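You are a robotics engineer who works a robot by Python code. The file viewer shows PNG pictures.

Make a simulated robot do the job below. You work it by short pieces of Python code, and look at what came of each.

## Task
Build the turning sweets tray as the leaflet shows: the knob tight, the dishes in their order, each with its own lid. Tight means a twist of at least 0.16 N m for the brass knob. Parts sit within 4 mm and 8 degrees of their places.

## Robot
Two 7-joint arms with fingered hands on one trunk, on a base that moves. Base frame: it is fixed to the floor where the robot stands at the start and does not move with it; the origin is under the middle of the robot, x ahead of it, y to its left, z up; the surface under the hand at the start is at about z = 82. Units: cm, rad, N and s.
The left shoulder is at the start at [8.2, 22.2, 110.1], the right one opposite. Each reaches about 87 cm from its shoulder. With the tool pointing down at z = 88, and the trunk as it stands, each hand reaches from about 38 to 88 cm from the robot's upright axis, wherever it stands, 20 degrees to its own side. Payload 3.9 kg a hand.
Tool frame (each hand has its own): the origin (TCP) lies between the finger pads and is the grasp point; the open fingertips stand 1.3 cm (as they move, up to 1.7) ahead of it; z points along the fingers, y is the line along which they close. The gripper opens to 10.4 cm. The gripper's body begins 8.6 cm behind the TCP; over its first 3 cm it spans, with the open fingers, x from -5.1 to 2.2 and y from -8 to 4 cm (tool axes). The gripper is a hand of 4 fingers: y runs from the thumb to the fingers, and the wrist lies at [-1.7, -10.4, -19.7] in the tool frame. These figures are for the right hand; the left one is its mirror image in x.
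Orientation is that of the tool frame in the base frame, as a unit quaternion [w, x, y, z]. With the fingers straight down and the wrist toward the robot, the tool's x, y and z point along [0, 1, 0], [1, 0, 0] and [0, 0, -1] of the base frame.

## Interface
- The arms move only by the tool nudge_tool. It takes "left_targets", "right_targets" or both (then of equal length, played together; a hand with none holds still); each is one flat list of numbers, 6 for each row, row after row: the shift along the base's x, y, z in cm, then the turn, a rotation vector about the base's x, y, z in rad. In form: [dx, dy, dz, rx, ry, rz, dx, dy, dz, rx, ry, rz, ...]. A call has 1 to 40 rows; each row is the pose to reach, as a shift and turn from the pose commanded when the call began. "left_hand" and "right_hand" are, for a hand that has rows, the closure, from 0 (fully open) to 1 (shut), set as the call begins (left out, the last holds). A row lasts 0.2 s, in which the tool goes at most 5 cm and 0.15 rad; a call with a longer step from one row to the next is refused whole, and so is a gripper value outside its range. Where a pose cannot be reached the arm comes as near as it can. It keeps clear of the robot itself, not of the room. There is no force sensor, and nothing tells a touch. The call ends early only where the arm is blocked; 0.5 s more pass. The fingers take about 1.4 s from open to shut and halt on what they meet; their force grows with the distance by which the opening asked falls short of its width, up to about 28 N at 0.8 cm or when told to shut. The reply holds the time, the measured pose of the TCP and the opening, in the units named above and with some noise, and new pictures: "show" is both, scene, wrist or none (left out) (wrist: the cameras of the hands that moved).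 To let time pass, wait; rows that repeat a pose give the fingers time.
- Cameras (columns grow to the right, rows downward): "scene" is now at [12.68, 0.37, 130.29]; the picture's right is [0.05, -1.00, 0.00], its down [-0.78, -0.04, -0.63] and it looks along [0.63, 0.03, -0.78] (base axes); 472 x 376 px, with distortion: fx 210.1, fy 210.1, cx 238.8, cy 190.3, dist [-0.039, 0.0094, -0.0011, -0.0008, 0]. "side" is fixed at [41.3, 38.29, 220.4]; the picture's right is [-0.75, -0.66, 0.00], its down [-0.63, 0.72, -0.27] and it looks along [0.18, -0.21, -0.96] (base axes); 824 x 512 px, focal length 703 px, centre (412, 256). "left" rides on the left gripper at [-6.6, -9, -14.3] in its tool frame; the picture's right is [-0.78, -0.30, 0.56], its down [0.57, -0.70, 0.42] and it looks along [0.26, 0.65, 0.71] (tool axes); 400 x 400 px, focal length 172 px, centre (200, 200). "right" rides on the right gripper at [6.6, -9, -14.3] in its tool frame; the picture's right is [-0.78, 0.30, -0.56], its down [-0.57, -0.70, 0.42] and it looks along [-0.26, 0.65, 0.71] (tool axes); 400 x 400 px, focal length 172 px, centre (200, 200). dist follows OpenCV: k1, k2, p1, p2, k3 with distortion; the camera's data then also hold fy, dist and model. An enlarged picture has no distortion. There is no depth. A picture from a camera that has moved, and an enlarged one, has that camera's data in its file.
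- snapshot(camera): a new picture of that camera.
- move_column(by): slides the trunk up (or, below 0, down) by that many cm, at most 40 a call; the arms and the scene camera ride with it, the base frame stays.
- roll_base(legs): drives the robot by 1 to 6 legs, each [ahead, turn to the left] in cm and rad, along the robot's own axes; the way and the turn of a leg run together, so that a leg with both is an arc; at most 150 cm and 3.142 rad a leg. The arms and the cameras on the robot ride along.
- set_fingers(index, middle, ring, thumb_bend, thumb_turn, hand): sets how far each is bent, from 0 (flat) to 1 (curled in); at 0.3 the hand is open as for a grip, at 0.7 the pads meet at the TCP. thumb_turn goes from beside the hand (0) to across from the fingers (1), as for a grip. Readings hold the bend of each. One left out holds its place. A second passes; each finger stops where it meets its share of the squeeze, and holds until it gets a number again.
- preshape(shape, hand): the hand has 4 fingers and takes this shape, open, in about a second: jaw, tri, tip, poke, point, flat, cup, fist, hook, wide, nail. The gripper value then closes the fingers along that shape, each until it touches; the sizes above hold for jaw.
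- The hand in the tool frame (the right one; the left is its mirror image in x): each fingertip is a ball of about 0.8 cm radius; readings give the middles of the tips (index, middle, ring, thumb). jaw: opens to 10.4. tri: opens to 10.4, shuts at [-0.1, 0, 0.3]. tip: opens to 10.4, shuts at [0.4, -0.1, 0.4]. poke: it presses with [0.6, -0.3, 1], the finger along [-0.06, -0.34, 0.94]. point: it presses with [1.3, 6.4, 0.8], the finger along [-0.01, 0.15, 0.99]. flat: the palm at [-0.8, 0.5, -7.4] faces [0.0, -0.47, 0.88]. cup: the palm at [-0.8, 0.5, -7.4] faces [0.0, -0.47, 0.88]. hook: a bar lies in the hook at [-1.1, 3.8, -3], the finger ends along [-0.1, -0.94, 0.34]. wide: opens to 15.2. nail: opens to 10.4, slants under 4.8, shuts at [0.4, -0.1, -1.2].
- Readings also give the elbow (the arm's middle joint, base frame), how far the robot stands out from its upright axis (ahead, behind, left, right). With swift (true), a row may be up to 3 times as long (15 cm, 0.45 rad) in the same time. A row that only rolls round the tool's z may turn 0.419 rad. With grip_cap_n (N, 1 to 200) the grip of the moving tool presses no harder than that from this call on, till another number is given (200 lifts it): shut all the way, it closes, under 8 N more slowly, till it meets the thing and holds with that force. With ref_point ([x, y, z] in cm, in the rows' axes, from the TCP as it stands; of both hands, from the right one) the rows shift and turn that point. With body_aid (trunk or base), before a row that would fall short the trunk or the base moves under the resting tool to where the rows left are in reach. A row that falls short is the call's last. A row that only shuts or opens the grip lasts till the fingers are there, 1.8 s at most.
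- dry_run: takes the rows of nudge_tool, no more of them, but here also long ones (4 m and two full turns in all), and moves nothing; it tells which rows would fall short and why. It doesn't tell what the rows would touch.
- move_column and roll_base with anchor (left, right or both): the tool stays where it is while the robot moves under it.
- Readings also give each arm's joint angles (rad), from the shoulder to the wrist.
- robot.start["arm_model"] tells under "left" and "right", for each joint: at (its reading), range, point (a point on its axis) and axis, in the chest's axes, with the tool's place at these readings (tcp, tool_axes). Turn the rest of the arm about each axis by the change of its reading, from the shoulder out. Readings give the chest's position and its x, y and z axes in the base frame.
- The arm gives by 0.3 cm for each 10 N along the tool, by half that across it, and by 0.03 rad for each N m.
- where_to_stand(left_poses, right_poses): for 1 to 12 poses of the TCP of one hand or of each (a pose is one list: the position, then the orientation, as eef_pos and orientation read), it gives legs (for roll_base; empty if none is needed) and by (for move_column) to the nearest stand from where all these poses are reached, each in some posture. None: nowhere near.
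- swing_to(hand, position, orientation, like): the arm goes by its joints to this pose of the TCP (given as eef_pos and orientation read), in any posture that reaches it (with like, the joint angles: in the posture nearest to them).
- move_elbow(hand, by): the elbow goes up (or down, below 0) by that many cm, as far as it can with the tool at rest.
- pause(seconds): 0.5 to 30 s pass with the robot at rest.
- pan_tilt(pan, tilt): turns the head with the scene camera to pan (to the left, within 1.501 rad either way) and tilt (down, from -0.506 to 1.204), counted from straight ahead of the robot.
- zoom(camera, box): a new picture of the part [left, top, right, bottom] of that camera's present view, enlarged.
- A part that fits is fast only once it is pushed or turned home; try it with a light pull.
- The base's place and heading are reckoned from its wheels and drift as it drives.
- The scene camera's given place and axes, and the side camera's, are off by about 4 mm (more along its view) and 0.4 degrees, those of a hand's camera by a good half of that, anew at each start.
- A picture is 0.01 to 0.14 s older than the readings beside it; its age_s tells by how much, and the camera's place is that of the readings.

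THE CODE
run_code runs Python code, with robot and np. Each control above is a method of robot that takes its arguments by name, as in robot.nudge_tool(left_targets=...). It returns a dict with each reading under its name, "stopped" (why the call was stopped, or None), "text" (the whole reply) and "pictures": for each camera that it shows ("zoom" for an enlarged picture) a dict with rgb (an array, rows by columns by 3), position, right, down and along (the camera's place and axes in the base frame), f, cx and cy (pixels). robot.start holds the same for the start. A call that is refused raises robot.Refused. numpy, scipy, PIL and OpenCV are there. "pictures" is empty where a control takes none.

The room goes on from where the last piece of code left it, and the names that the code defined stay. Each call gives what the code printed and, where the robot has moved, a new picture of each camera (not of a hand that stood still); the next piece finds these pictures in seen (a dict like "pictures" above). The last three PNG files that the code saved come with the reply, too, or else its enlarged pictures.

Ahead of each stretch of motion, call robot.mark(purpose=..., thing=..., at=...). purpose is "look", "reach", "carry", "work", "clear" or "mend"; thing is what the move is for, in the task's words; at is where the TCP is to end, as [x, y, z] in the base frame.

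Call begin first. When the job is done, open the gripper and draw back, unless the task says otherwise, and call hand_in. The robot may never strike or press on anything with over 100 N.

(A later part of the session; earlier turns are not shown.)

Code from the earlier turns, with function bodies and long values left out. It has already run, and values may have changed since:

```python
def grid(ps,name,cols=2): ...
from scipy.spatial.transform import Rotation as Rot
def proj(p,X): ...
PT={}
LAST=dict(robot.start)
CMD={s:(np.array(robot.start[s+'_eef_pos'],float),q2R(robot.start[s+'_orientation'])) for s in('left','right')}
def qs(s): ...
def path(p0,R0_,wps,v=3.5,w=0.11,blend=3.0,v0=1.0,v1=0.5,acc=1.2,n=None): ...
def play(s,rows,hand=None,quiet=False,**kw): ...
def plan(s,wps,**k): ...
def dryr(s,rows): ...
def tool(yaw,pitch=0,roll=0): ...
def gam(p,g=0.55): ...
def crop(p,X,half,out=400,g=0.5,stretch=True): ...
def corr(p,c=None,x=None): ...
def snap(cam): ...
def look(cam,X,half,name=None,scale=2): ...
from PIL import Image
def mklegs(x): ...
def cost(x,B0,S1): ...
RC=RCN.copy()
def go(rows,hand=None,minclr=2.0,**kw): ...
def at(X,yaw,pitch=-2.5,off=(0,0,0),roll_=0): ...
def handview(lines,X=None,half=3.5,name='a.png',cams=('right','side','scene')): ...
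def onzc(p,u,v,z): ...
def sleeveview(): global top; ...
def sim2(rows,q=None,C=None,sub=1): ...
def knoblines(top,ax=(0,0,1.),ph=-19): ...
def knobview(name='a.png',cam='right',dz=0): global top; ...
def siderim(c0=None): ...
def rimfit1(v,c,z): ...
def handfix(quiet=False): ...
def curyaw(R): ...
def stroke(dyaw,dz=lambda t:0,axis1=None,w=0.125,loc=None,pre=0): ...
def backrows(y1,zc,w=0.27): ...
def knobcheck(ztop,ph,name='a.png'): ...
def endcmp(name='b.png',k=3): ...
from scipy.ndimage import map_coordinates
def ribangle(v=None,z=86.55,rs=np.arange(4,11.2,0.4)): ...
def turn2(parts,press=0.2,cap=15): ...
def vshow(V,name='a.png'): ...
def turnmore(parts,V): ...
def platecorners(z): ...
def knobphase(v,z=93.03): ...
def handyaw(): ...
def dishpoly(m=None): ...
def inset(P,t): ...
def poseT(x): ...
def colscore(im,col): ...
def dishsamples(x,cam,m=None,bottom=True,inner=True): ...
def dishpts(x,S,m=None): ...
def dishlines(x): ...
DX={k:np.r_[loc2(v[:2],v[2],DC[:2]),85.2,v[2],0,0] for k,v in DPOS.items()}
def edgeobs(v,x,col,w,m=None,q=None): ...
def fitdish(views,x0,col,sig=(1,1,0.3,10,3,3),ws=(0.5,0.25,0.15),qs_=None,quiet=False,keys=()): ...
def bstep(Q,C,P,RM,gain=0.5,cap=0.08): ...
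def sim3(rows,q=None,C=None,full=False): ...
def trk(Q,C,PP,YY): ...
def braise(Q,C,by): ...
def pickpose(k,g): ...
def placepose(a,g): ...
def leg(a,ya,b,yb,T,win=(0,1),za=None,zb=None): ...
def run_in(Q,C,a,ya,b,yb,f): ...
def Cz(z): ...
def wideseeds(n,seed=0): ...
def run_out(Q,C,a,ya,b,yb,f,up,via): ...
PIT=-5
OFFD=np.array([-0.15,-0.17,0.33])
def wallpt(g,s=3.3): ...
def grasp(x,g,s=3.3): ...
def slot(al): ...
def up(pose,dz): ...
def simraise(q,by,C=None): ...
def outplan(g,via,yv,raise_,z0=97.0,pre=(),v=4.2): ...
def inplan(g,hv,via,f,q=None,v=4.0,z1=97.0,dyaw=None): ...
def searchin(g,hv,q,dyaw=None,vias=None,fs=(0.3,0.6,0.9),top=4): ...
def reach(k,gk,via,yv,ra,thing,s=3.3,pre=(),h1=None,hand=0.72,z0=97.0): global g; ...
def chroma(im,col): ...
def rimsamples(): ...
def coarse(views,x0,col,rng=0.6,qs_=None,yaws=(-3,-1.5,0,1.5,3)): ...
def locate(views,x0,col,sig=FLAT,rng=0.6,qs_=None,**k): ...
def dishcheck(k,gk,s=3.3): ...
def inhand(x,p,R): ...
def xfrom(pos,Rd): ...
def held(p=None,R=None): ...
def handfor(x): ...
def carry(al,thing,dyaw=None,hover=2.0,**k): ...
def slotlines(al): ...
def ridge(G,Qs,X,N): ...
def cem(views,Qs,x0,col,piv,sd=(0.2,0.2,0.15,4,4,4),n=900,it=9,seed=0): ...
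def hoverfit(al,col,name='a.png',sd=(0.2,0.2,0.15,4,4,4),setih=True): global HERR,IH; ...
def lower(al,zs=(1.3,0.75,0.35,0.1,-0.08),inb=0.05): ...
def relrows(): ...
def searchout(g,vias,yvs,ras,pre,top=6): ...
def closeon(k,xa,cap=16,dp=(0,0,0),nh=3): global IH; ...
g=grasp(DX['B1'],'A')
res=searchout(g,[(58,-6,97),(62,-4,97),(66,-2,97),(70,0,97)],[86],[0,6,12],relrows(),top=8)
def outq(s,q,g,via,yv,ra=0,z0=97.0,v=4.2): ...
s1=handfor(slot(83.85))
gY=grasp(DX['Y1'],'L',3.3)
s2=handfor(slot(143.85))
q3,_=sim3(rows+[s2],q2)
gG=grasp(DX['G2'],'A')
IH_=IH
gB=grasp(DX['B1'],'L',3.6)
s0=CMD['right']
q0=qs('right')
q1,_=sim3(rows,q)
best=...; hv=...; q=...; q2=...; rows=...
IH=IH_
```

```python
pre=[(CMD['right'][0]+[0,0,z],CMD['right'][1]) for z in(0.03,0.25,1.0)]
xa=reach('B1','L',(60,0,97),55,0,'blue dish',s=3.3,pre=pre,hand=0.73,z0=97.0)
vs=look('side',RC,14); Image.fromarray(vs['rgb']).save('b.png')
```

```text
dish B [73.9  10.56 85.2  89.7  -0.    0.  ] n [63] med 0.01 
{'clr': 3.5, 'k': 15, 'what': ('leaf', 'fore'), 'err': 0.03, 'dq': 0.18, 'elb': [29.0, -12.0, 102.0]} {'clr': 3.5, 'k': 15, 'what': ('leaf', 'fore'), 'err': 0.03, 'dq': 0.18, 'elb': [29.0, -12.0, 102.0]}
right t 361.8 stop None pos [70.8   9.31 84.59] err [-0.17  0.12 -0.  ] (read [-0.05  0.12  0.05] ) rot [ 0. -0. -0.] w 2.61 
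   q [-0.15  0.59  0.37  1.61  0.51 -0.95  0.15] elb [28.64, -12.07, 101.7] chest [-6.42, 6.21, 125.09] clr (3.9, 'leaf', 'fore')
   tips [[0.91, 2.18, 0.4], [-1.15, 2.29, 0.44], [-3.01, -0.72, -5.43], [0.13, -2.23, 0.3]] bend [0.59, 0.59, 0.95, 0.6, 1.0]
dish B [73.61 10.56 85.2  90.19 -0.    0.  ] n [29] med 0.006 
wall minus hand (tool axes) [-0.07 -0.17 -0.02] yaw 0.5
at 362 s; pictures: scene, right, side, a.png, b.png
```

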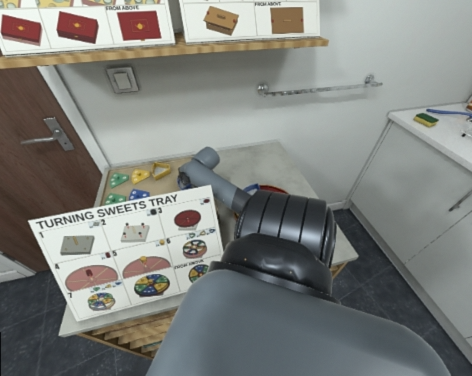

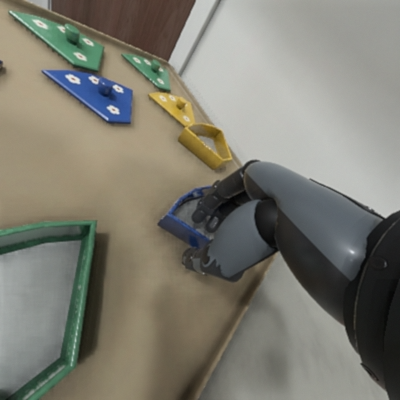

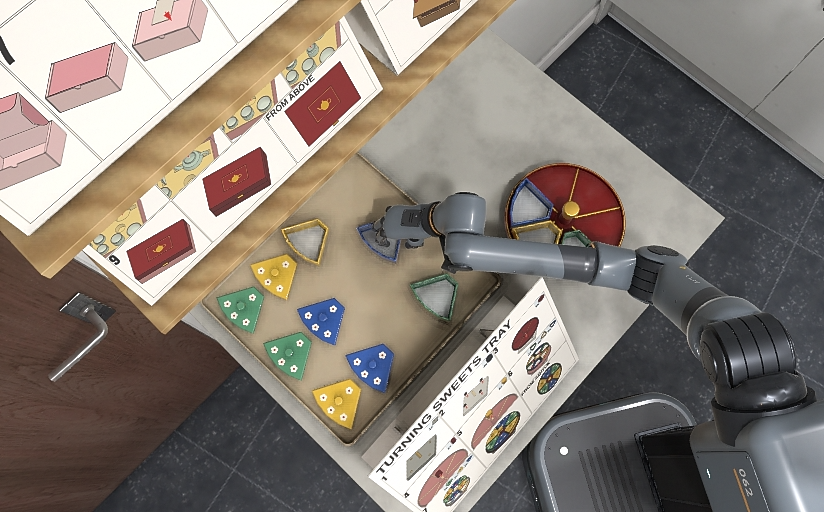

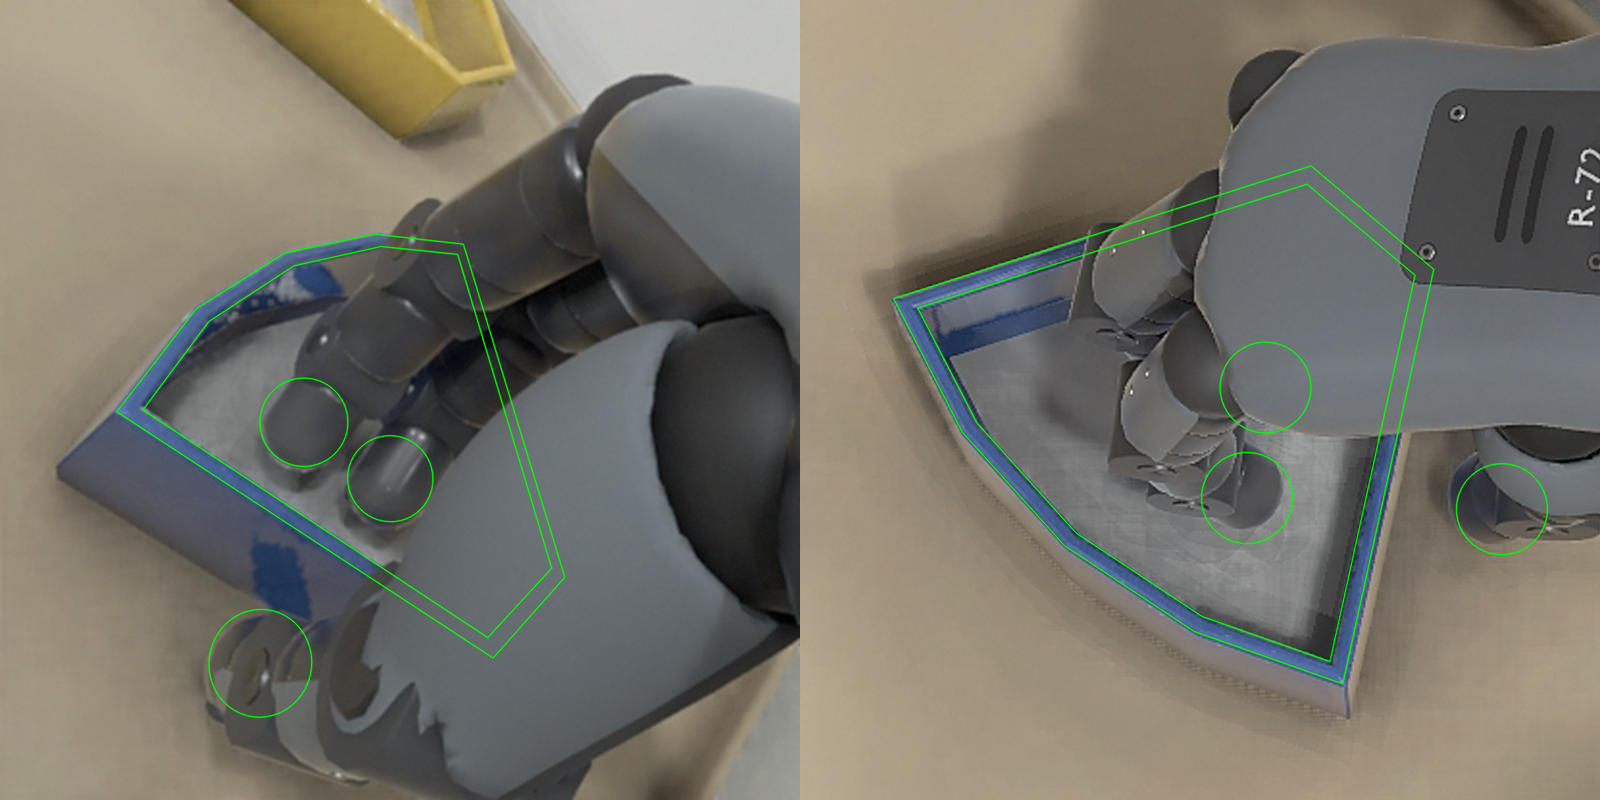

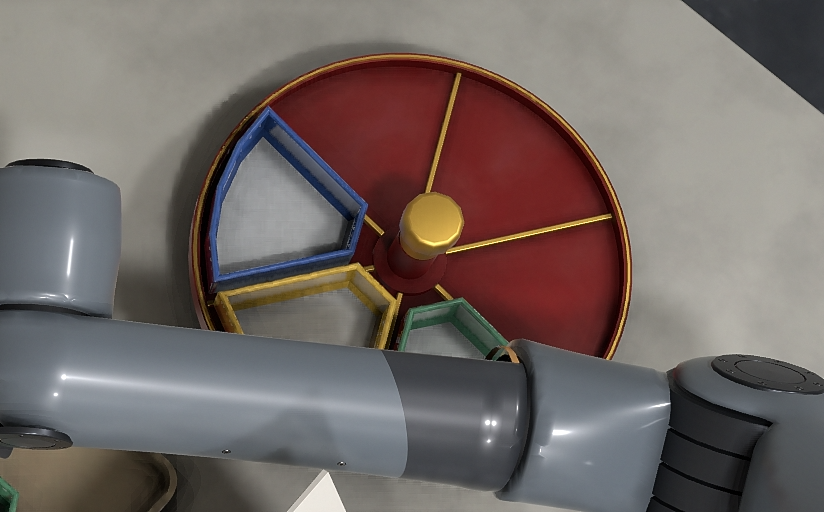

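```python
v,xb=closeon('B1',xa,cap=22,nh=2)
def sag(deg):
    """expected turn of the held part about the tool's x through the pinch (positive: the fingers' side goes down)"""
    global IH
    Q=Rot.from_euler('x',deg,degrees=True); c=np.array(OFFD); IH=(c+Q.apply(IH[0]-c),Q*IH[1])
if LAST['right_width']<0.35:
    IH0=IH; sag(9); print(held(*CMD['right']))
    hv=handfor(slot(203.85)+[0,0,3,0,0,0]); best=[]
    for via in [(60,-6,98.5),(58,-10,98.5),(62,-12,98.5)]:
        for f in (0.3,0.5,0.7):
            rows,q,i=inplan(CMD['right'],hv,via,f,qs('right'),z1=98.5); best.append((i['dq']+0.01*len(rows)+5*(i['err']>0.1),via,f,len(rows),i,q,rows))
    best.sort(key=lambda r:r[0]); print(*best[0][1:6]); rows=best[0][-1]
    def lowest(rows):
        out=[]
        for p,R in rows:
            L=np.vstack(dishlines(held(p,R))[2:]); L=np.vstack([L,(L[1:]+L[:-1])/2]); d=np.hypot(*(L[:,:2]-RC[:2]).T); out.append((round(float(d.min()),1),round(float(L[:,2].min()),1)))
        return out
    print(lowest(rows))
```

```text
right t 363.3 stop None pos [70.79  9.32 84.62] err [-0.19  0.13  0.03] (read [-0.07  0.12  0.07] ) rot [ 1. -0. -1.] w 0.0 
   q [-0.15  0.59  0.37  1.61  0.51 -0.95  0.15] elb [28.64, -12.07, 101.7] chest [-6.44, 6.2, 125.09] clr (3.9, 'leaf', 'fore')
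   tips [[0.71, 0.59, 0.48], [-1.11, 0.66, 0.4], [-3.0, -0.66, -5.67], [-0.05, -0.73, 0.33]] bend [0.68, 0.7, 0.97, 0.7, 1.0]
dish B [73.78 10.76 85.2  92.11 -0.    0.  ] n [34] med 0.017 
moved by [ 0.17  0.2  -0.    1.93] in hand [-0.23  3.36 -0.28]
[74.06 10.68 84.62 92.16 -4.51  7.85]
(60, -6, 98.5) 0.5 23 {'clr': 3.4, 'k': 2, 'what': ('leaf', 'fore'), 'err': 0.03, 'dq': 0.18, 'elb': [23.0, -30.0, 120.0]} [-1.04  0.97  0.77  1.56  2.08 -1.9  -2.19]
[(32.4, 82.2), (32.4, 84.5), (32.0, 87.2), (30.4, 88.7), (28.2, 89.6), (25.5, 90.6), (22.5, 91.6), (19.5, 92.6), (16.6, 93.5), (13.6, 94.5), (10.6, 95.1), (7.4, 95.3), (4.3, 95.5), (1.2, 95.6), (1.8, 95.8), (1.4, 96.0), (0.9, 96.2), (2.0, 96.2), (3.1, 94.8), (3.3, 92.7), (3.3, 91.0), (3.3, 89.9), (3.3, 89.3)]
at 363 s; pictures: scene, right, side, a.png
```

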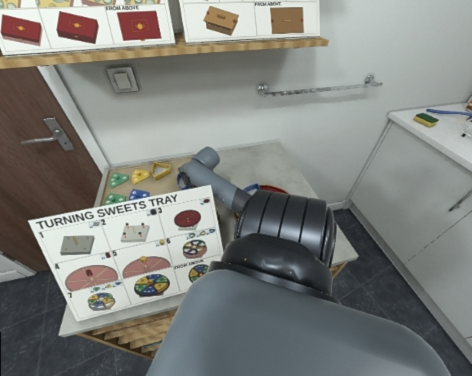

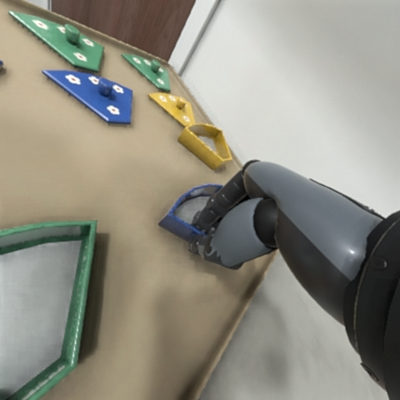

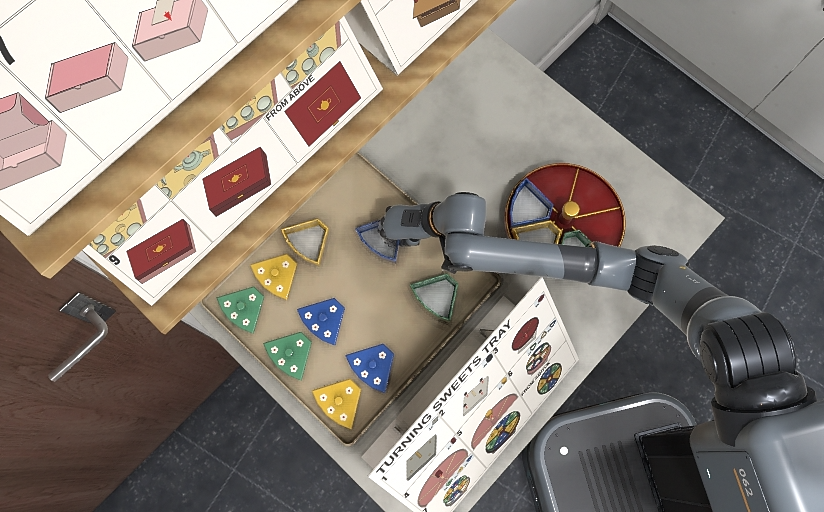

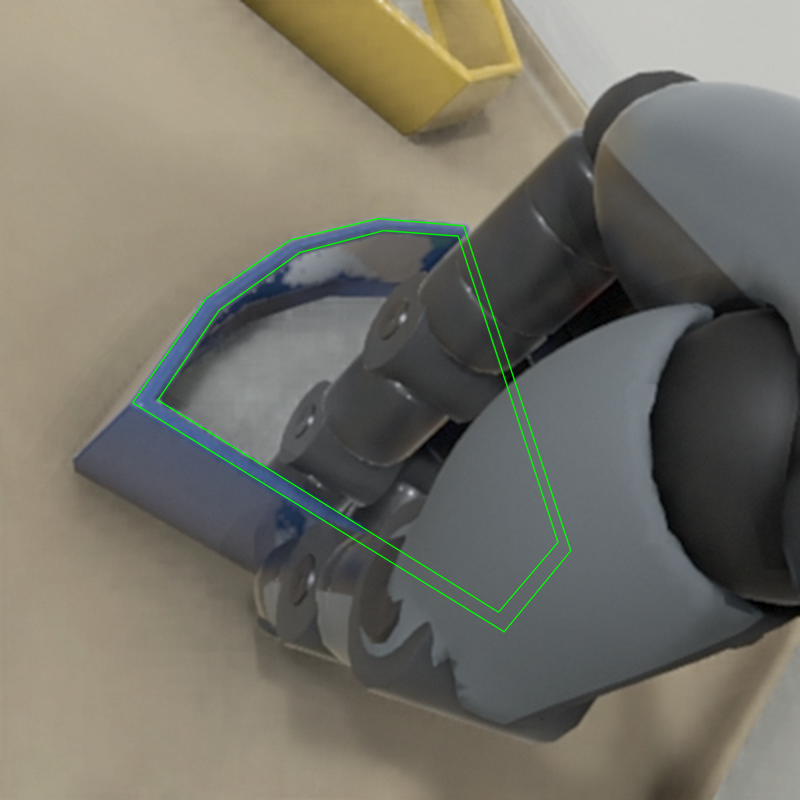

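```python
robot.mark(purpose='carry',thing='blue dish',at=[round(float(a),1) for a in hv[0]-[0,0,3]])
t=dryr('right',rows); assert t.startswith('every'),t; play('right',rows)
x=hoverfit(203.85,'B',sd=(0.2,0.2,0.15,4,4,4))
print(sim3([handfor(slot(203.85)+[0,0,z,0,0,0]) for z in (2,1,0)]), robot.start['arm_model']['right'] if 0 else '')
```

```text
right t 368.3 stop None pos [ 43.51 -21.28  91.36] err [-0.28  0.03  0.  ] (read [-0.04  0.1  -0.07] ) rot [-4. -2. -1.] w 0.0 
   q [-1.    0.92  0.81  1.59  2.04 -1.96 -2.14] elb [22.56, -29.55, 118.08] chest [-6.38, 6.08, 124.74] clr (16.8, 'table', 'cam')
   tips [[0.76, 0.4, 0.54], [-1.11, 0.66, 0.4], [-2.98, -0.43, -6.41], [-0.03, -0.71, 0.27]] bend [0.69, 0.7, 1.0, 0.7, 1.0]
coarse [  41.26  -18.74   92.17 -161.12    3.23    0.29] 119.6
dish B [  41.33  -18.77   92.05 -161.      2.04    1.3 ] n [23, 48] med 0.013 
predicted [  41.09  -18.92   91.94 -156.23   -0.22   -0.13] slot [ 41.3  -19.02  88.92 203.85   0.     0.  ] hand vs cmd [-0.2   0.1   0.03]
(array([-1.  ,  0.99,  0.69,  1.56,  2.  , -1.86, -2.25]), {'clr': 11.3, 'k': 2, 'what': ('table', 'cam'), 'err': 0.02, 'dq': 0.06, 'elb': [24.0, -29.0, 119.0]})
at 368 s; pictures: scene, right, side, a.png
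```

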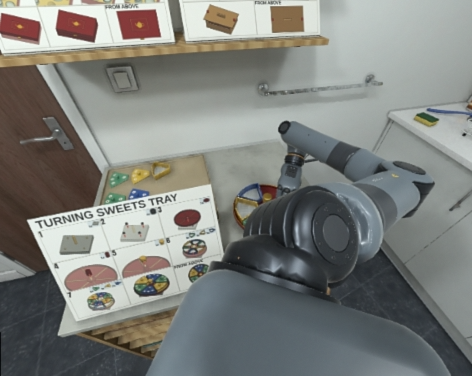

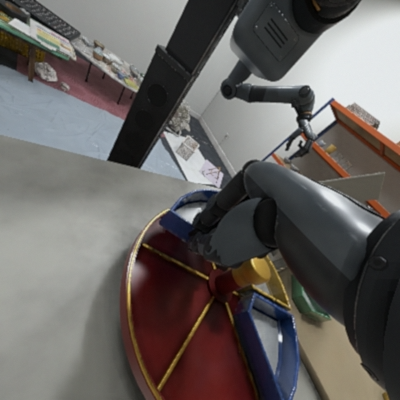

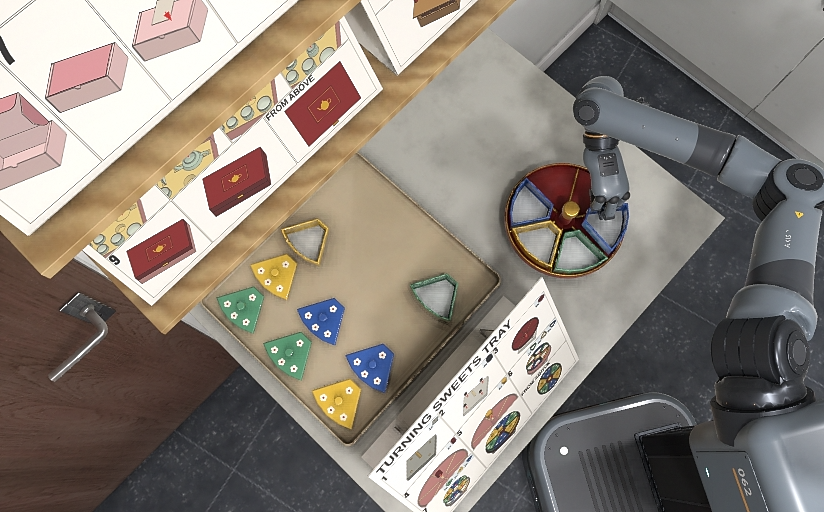

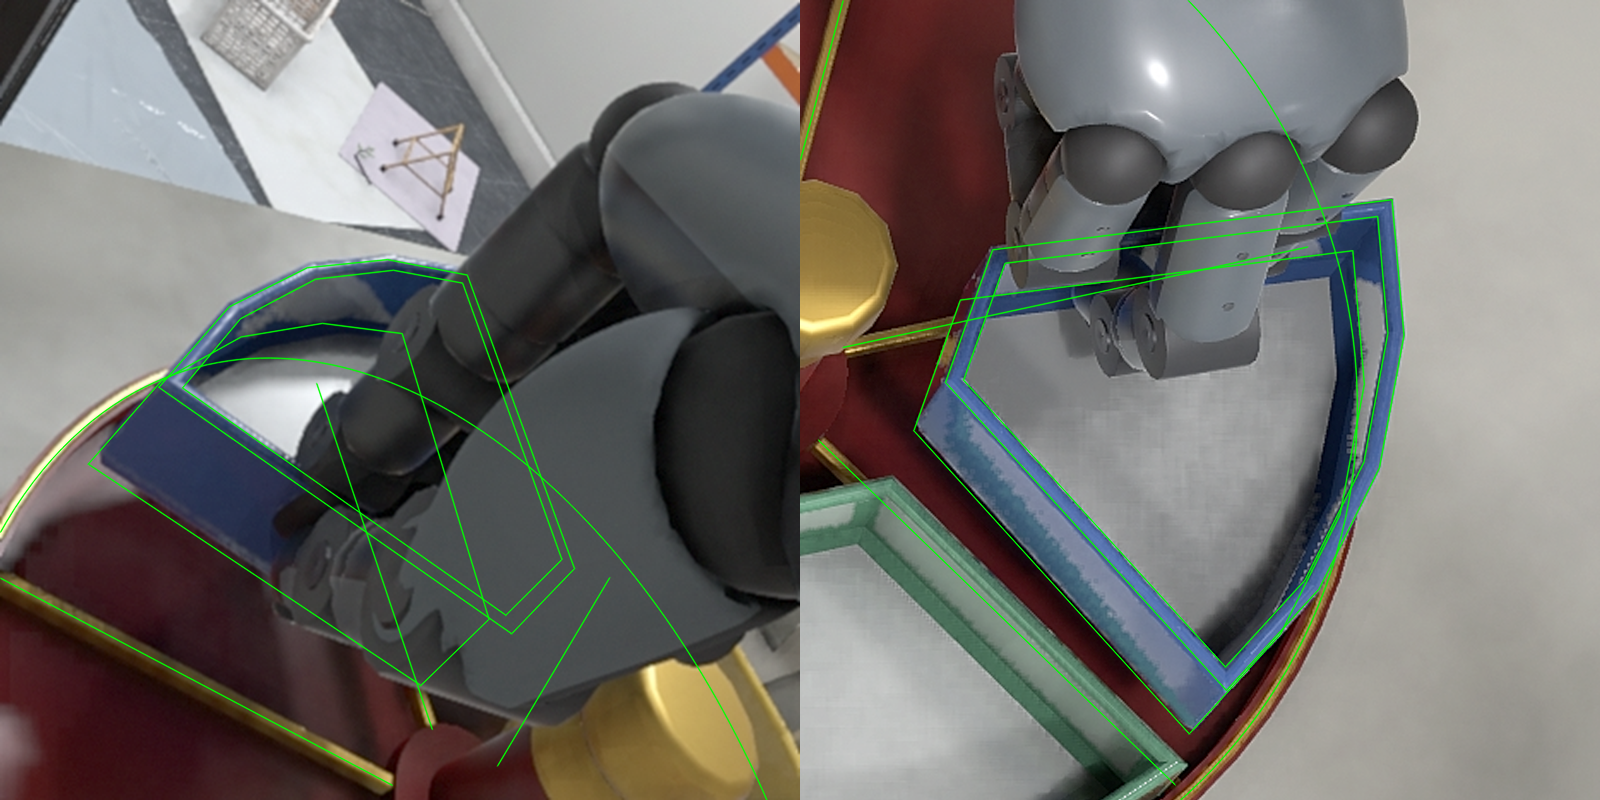

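```python
a=handfor(slot(203.85)+[0,0,1.1,0,0,0]); rows=plan('right',[a],n=4)
assert dryr('right',rows).startswith('every'); play('right',rows)
x=hoverfit(203.85,'B',sd=(0.15,0.15,0.12,2.5,2.5,2.5))
vs=look('side',RC,14)
for al,c in((23.85,'B'),(83.85,'Y'),(143.85,'G')): 
    xx=locate([vs],slot(al),c,rng=0.3,quiet=True); print(al,xx[:2]-slot(al)[:2],xx[3]-al)
print(rimfit1(vs,RC,RC[2]))
```

```text
right t 369.6 stop None pos [ 43.8  -21.4   89.48] err [-0.18 -0.03  0.01] (read [ 0.06 -0.04 -0.07] ) rot [-2.  0.  1.] w 0.0 
   q [-0.97  0.94  0.75  1.59  1.95 -1.94 -2.2 ] elb [23.05, -28.84, 117.49] chest [-6.37, 6.08, 124.74] clr (15.4, 'table', 'cam')
   tips [[0.76, 0.4, 0.54], [-1.11, 0.66, 0.4], [-2.98, -0.43, -6.41], [-0.03, -0.71, 0.27]] bend [0.69, 0.7, 1.0, 0.7, 1.0]
coarse [  41.31  -19.04   89.99 -156.8     0.98    0.49] 120.1
dish B [  41.38  -19.1    89.95 -155.86   -0.34    0.11] n [23, 47] med 0.019 
predicted [  41.22  -18.98   89.98 -156.1    -0.11    0.  ] slot [ 41.3  -19.02  88.92 203.85   0.     0.  ] hand vs cmd [-0.07  0.05 -0.04]
23.85 [-0.06 -0.12] -0.35198656183067456
83.85 [ 0.14 -0.19] -0.3845601427547223
143.85 [-0.01  0.03] 0.11479281793398854
(array([ 48.44, -15.84,  11.8 ]), 85)
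at 370 s; pictures: scene, right, side, a.png
```

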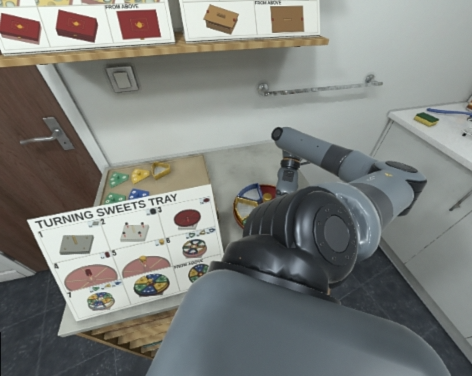

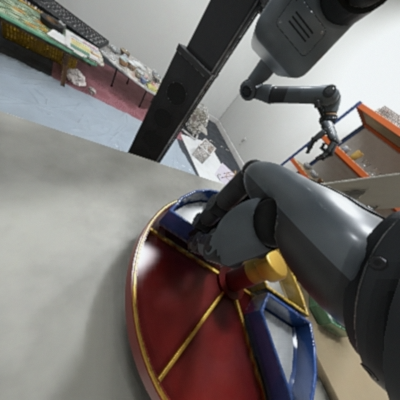

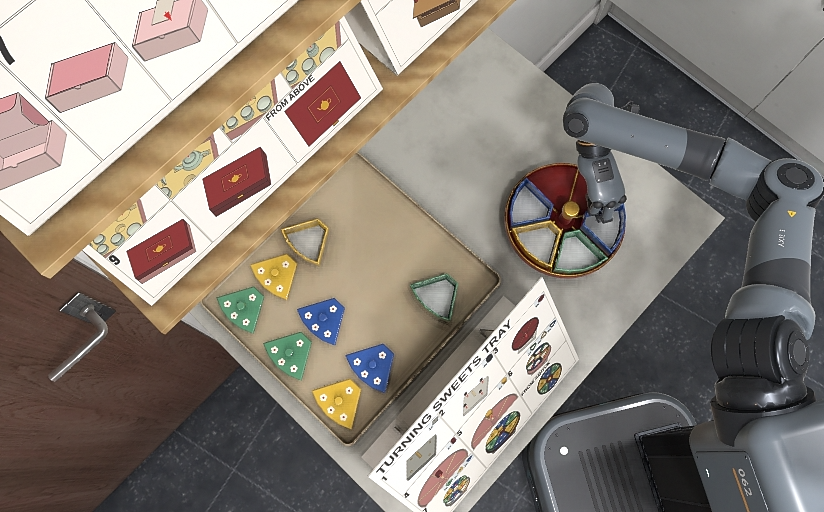

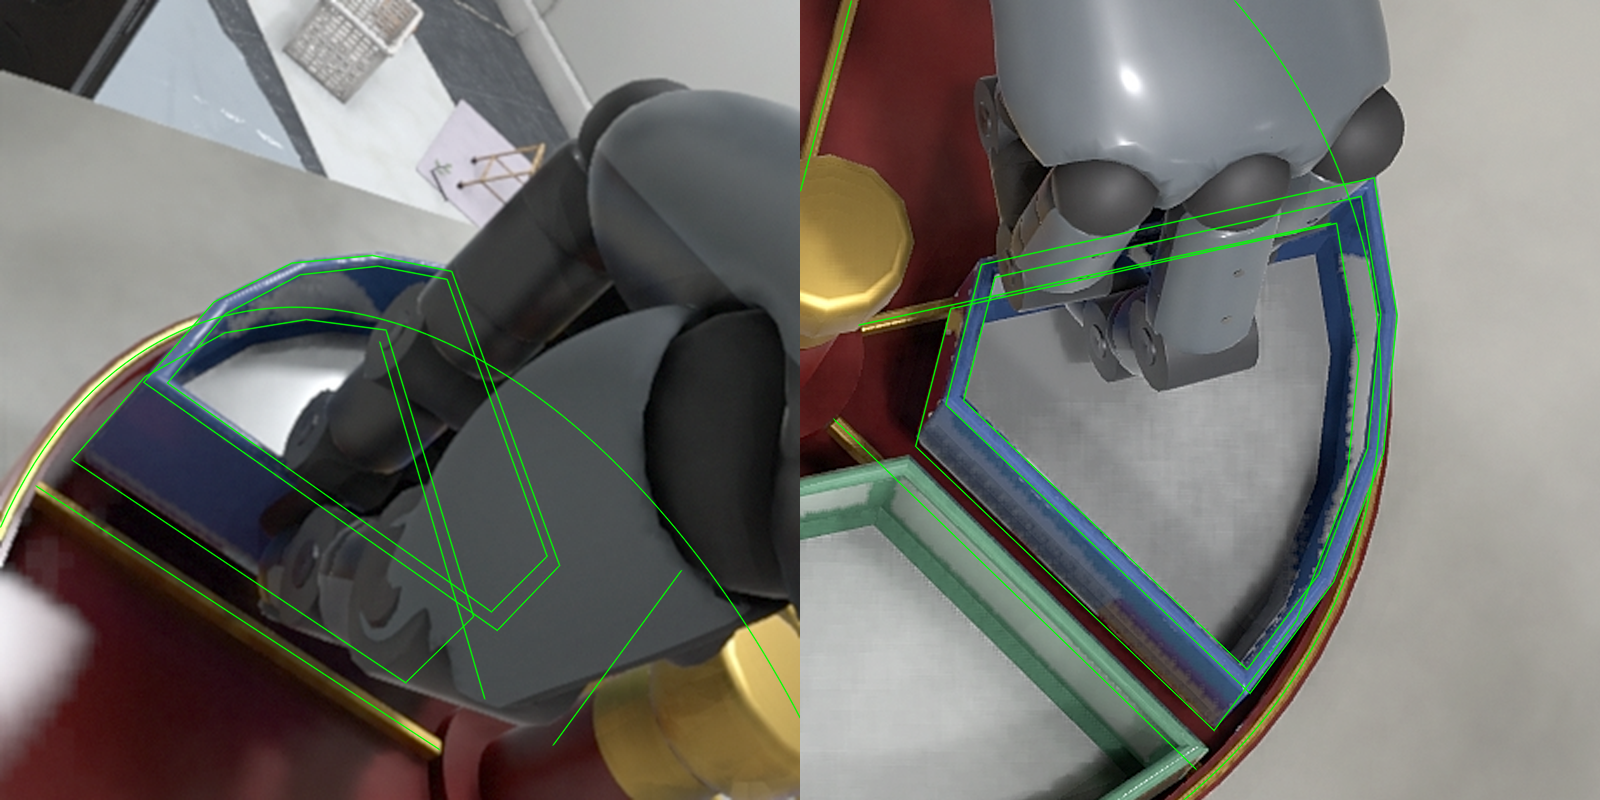

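```python
lower(203.85,zs=(0.7,0.35,0.1,-0.05,-0.14),inb=0.02)
x=hoverfit(203.85,'B',sd=(0.15,0.15,0.1,2,2,2),setih=False)
rs=[handfor(slot(203.85-d)+[0,0,-0.1,0,0,0]) for d in np.linspace(0,80,15)]; print(sim3(rs),dryr('right',rs)[:200])
```

```text
right t 370.9 stop None pos [ 43.67 -21.39  88.26] err [-0.23 -0.09 -0.03] (read [-0.15 -0.07  0.04] ) rot [-1. -1. -4.] w 0.0 
   q [-0.96  0.93  0.72  1.57  1.95 -1.91 -2.23] elb [23.04, -28.76, 117.29] chest [-6.41, 6.09, 124.78] clr (14.3, 'table', 'cam')
   tips [[0.76, 0.4, 0.54], [-1.11, 0.66, 0.4], [-2.98, -0.43, -6.41], [-0.03, -0.71, 0.27]] bend [0.69, 0.7, 1.0, 0.7, 1.0]
coarse [  41.14  -19.     88.85 -157.64    1.04    0.42] 119.9
dish B [  41.19  -19.04   88.8  -156.77   -0.1     0.44] n [24, 48] med 0.016 
predicted [  41.13  -19.03   88.76 -156.38   -0.07   -0.04] slot [ 41.3  -19.02  88.92 203.85   0.     0.  ] hand vs cmd [-0.2  -0.03 -0.02]
(array([-1.1 ,  0.19,  0.88,  2.22,  1.71, -1.14, -1.15]), {'clr': 11.2, 'k': 3, 'what': ('table', 'cam'), 'err': 0.03, 'dq': 0.17, 'elb': [3.0, -25.0, 111.0]}) every row is in reach
right fingertips at the last pose, as now bent (base frame): [[41.6, -11.3, 87.9], [43.3, -11.8, 88.1], [44.1, -14.9, 94.5], [41.7, -12.6, 87.9]]
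at 371 s; pictures: scene, right, side, a.png
```

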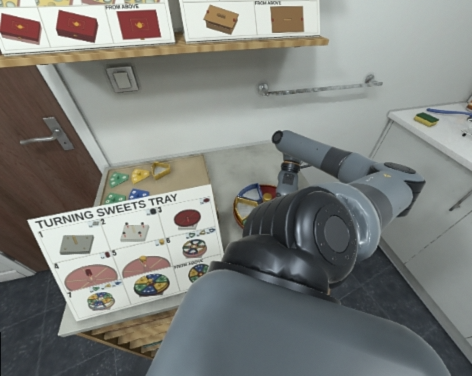

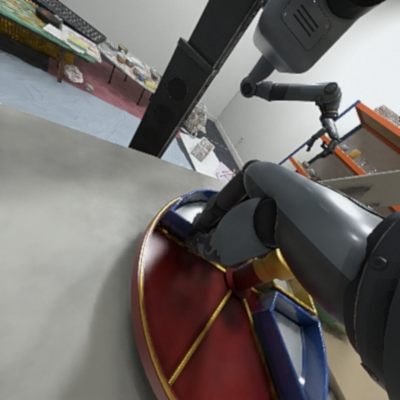

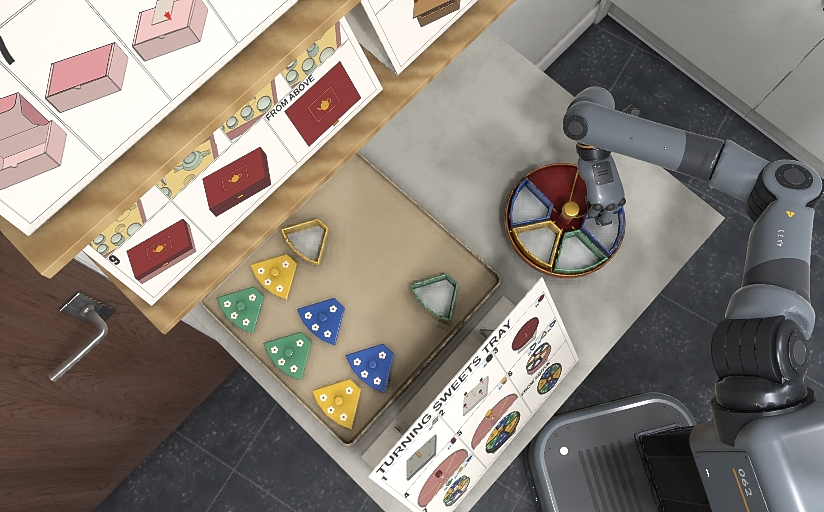

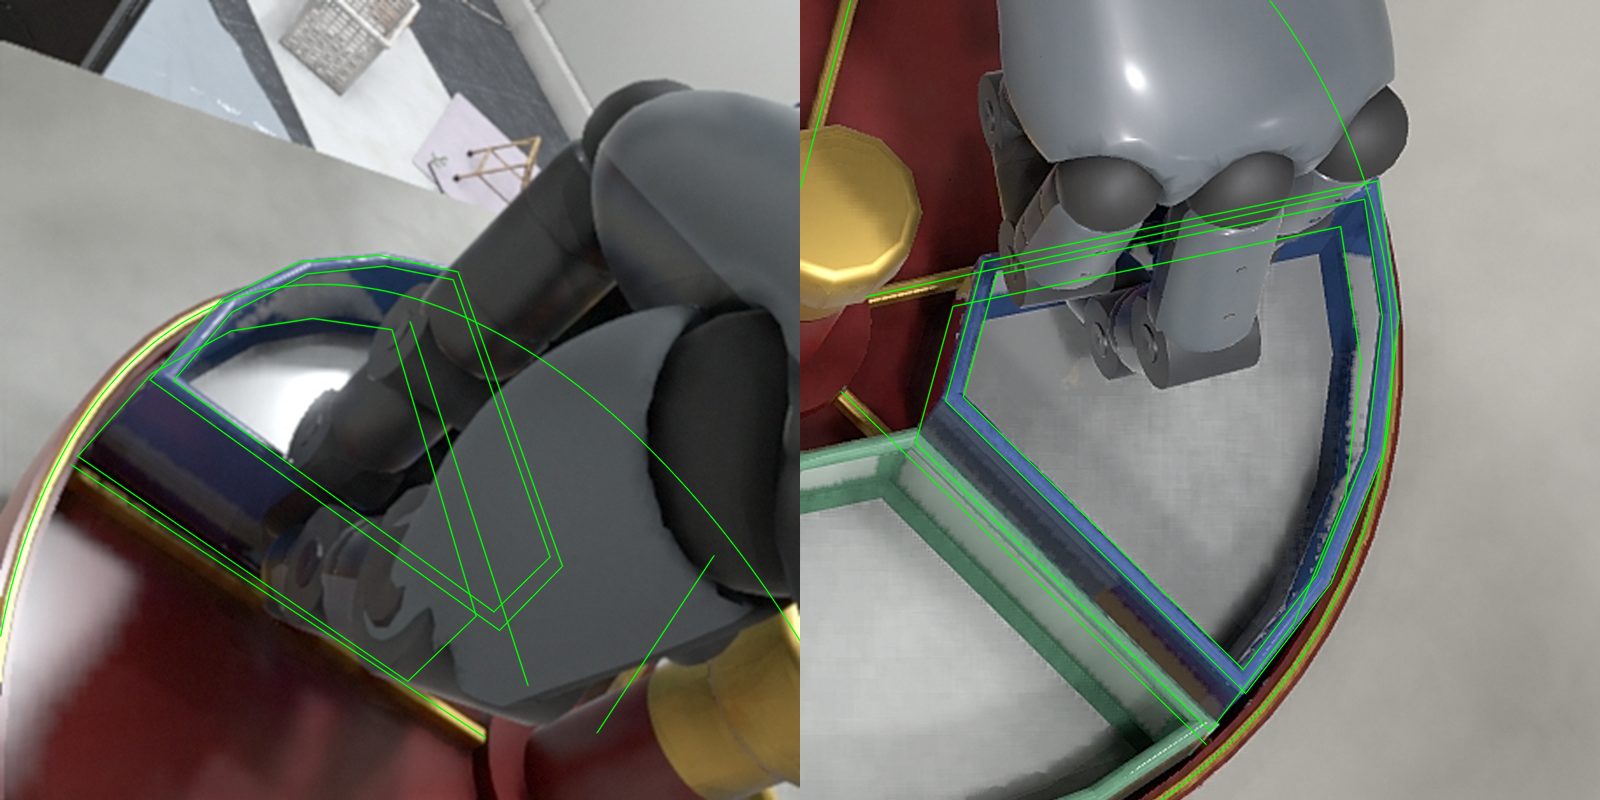

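```python
def arc(deg,w=6.0,e=(-0.12,0.05),dr=0.0,dz=0.0,ease=3):
    p,R=CMD['right']; c=np.r_[RC[:2]-np.array(e),p[2]]; n=int(np.ceil(abs(deg)/w))+ease-1; v=np.minimum(1,np.minimum((np.arange(n)+1)/ease,(n-np.arange(n))/ease)); u=np.cumsum(v)/v.sum(); rows=[]
    h=held(p,R); d=np.r_[h[:2]-RC[:2],0]; d/=np.linalg.norm(d)
    for t in u:
        Q=Rot.from_euler('z',deg*t,degrees=True); rows.append((c+Q.apply(p-c+d*dr*min(1,t*2))+[0,0,dz*t],Q*R))
    return rows
def ringfit(als,cols,vs=None,quiet=False):
    vs=vs or look('side',RC,14); out=[]
    for al,c in zip(als,cols):
        xx=locate([vs],slot(al),c,rng=0.5,quiet=True); a=np.degrees(np.arctan2(xx[1]-RC[1],xx[0]-RC[0])); a=al+(a-al+180)%360-180; out.append((a,np.hypot(*(xx[:2]-RC[:2])),al+(xx[3]-al+180)%360-180))
        if not quiet: print(c,'at',round(a,2),'r',round(out[-1][1],2),'heading',round(out[-1][2],2))
    return np.array(out)
robot.mark(purpose='work',thing='platter',at=[round(float(a),1) for a in arc(-80)[-1][0]])
rows=arc(-14,w=4,dr=-0.08); assert dryr('right',rows).startswith('every'); play('right',rows)
vs=look('side',RC,14); print(ribangle(vs),rimfit1(vs,RC,RC[2])); Image.fromarray(vs['rgb']).save('a.png')
```

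```text
right t 372.4 stop None pos [ 42.83 -20.48  88.34] err [ 0.01 -0.48  0.05] (read [ 0.14 -0.44  0.1 ] ) rot [-1. -2. -3.] w 0.0 
   q [-1.01  0.83  0.79  1.64  2.   -1.81 -2.05] elb [20.16, -28.99, 116.75] chest [-6.26, 5.92, 124.76] clr (14.2, 'table', 'cam')
   tips [[0.69, 0.11, 0.37], [-1.09, 0.63, 0.31], [-2.98, -0.43, -6.41], [-0.1, -0.95, 0.22]] bend [0.71, 0.7, 1.0, 0.7, 1.0]
47.406627033558145 (array([ 48.39, -15.8 ,  11.8 ]), 87)
at 372 s; pictures: scene, right, side, a.png
```

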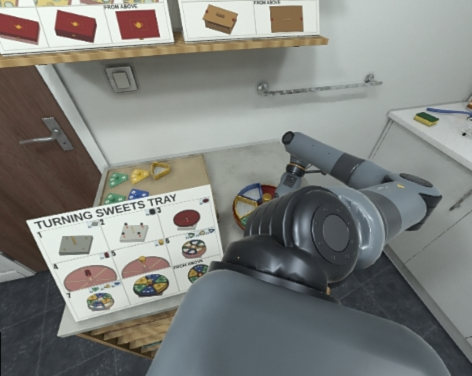

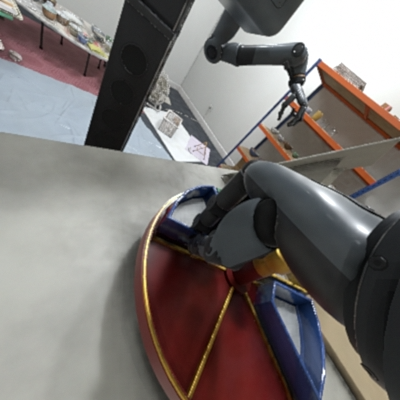

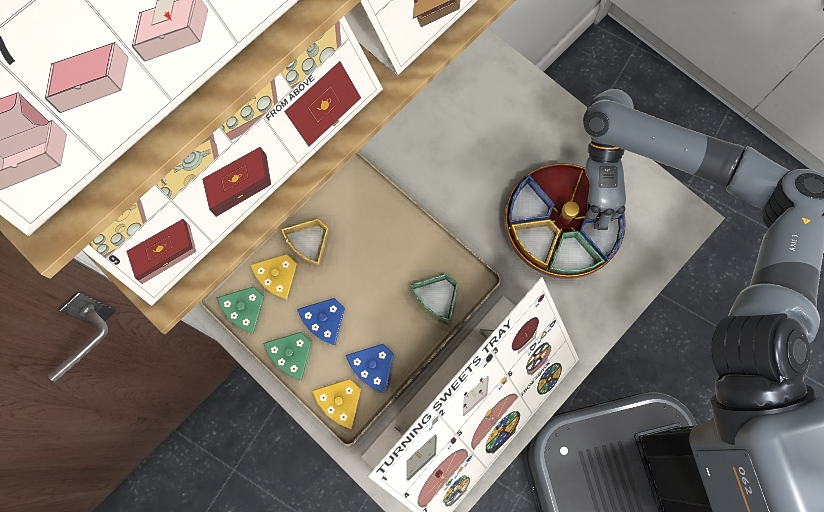

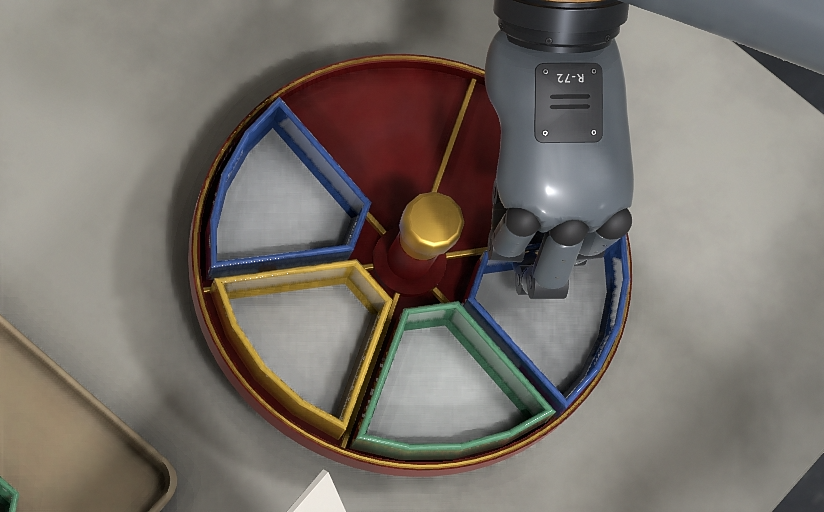

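```python
old=dict(vs); old['rgb']=np.array(Image.open('b.png').convert('RGB'))
K=np.r_[RC[:2],92.5]
def polar(v,c,z,rs,n=720):
    q=corr(v); a=np.radians(np.arange(n)*360/n); im=v['rgb'].astype(float).mean(2); out=[]
    for r in rs:
        uv=proj(q,np.c_[c[0]+r*np.cos(a),c[1]+r*np.sin(a),0*a+z])-0.5; out.append(map_coordinates(im,[uv[:,1],uv[:,0]],order=1))
    return np.array(out)
vk=look('side',K,3.0)
grid([crop(old,K,2.6,600,.8,False),crop(vs,K,2.6,600,.8,False),crop(vk,K,2.6,600,.8,False)],'c.png',3)
ringfit([19.5,79.5,139.5],'BYG',vs)
x=hoverfit(199.4,'B',sd=(0.3,0.3,0.15,3,3,4),setih=False)
print([k for k in PT.keys()])
r=snap('right'); Image.fromarray(gam(r,.6)['rgb']).resize((1000,1000),Image.LANCZOS).save('d.png')
```

```text
B at 19.28 r 7.68 heading 19.16
Y at 78.6 r 7.67 heading 78.91
G at 139.6 r 7.9 heading 139.54
coarse [  40.65  -18.03   88.94 -161.61    2.21   -0.35] 121.4
dish B [  40.75  -18.14   88.86 -160.2    -0.84    0.45] n [31, 49] med 0.014 
predicted [  40.92  -17.63   88.85 -170.32   -0.06   -0.11] slot [ 41.07 -18.46  88.92 199.4    0.     0.  ] hand vs cmd [ 0.06 -0.48  0.08]
['pFL', 'pFR', 'pNL', 'pNR', 'sp', 'knob', 'slv', 'c1', 'c2', 'c3', 'c4', 'hub', 'G2a', 'G2b', 'G2c', 'G2d', 'B1f', 'rib0', 'rib1', 'rib2', 'rib3', 'rib4', 'rib5', 'ti1', 'tm1', 'capFL', 'capFR', 'capNL', 'capNR', 'hole', 'G1_0', 'G1_1', 'G1_2', 'G1_3', 'Y1_0', 'Y1_1', 'Y1_2', 'Y1_3', 'B1_0', 'B1_1', 'B1_2', 'B1_3', 'Y2_0', 'Y2_1', 'Y2_2', 'Y2_3', 'G2_0', 'G2_1', 'G2_2', 'G2_3']
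at 372 s; pictures: c.png, a.png, d.png
```

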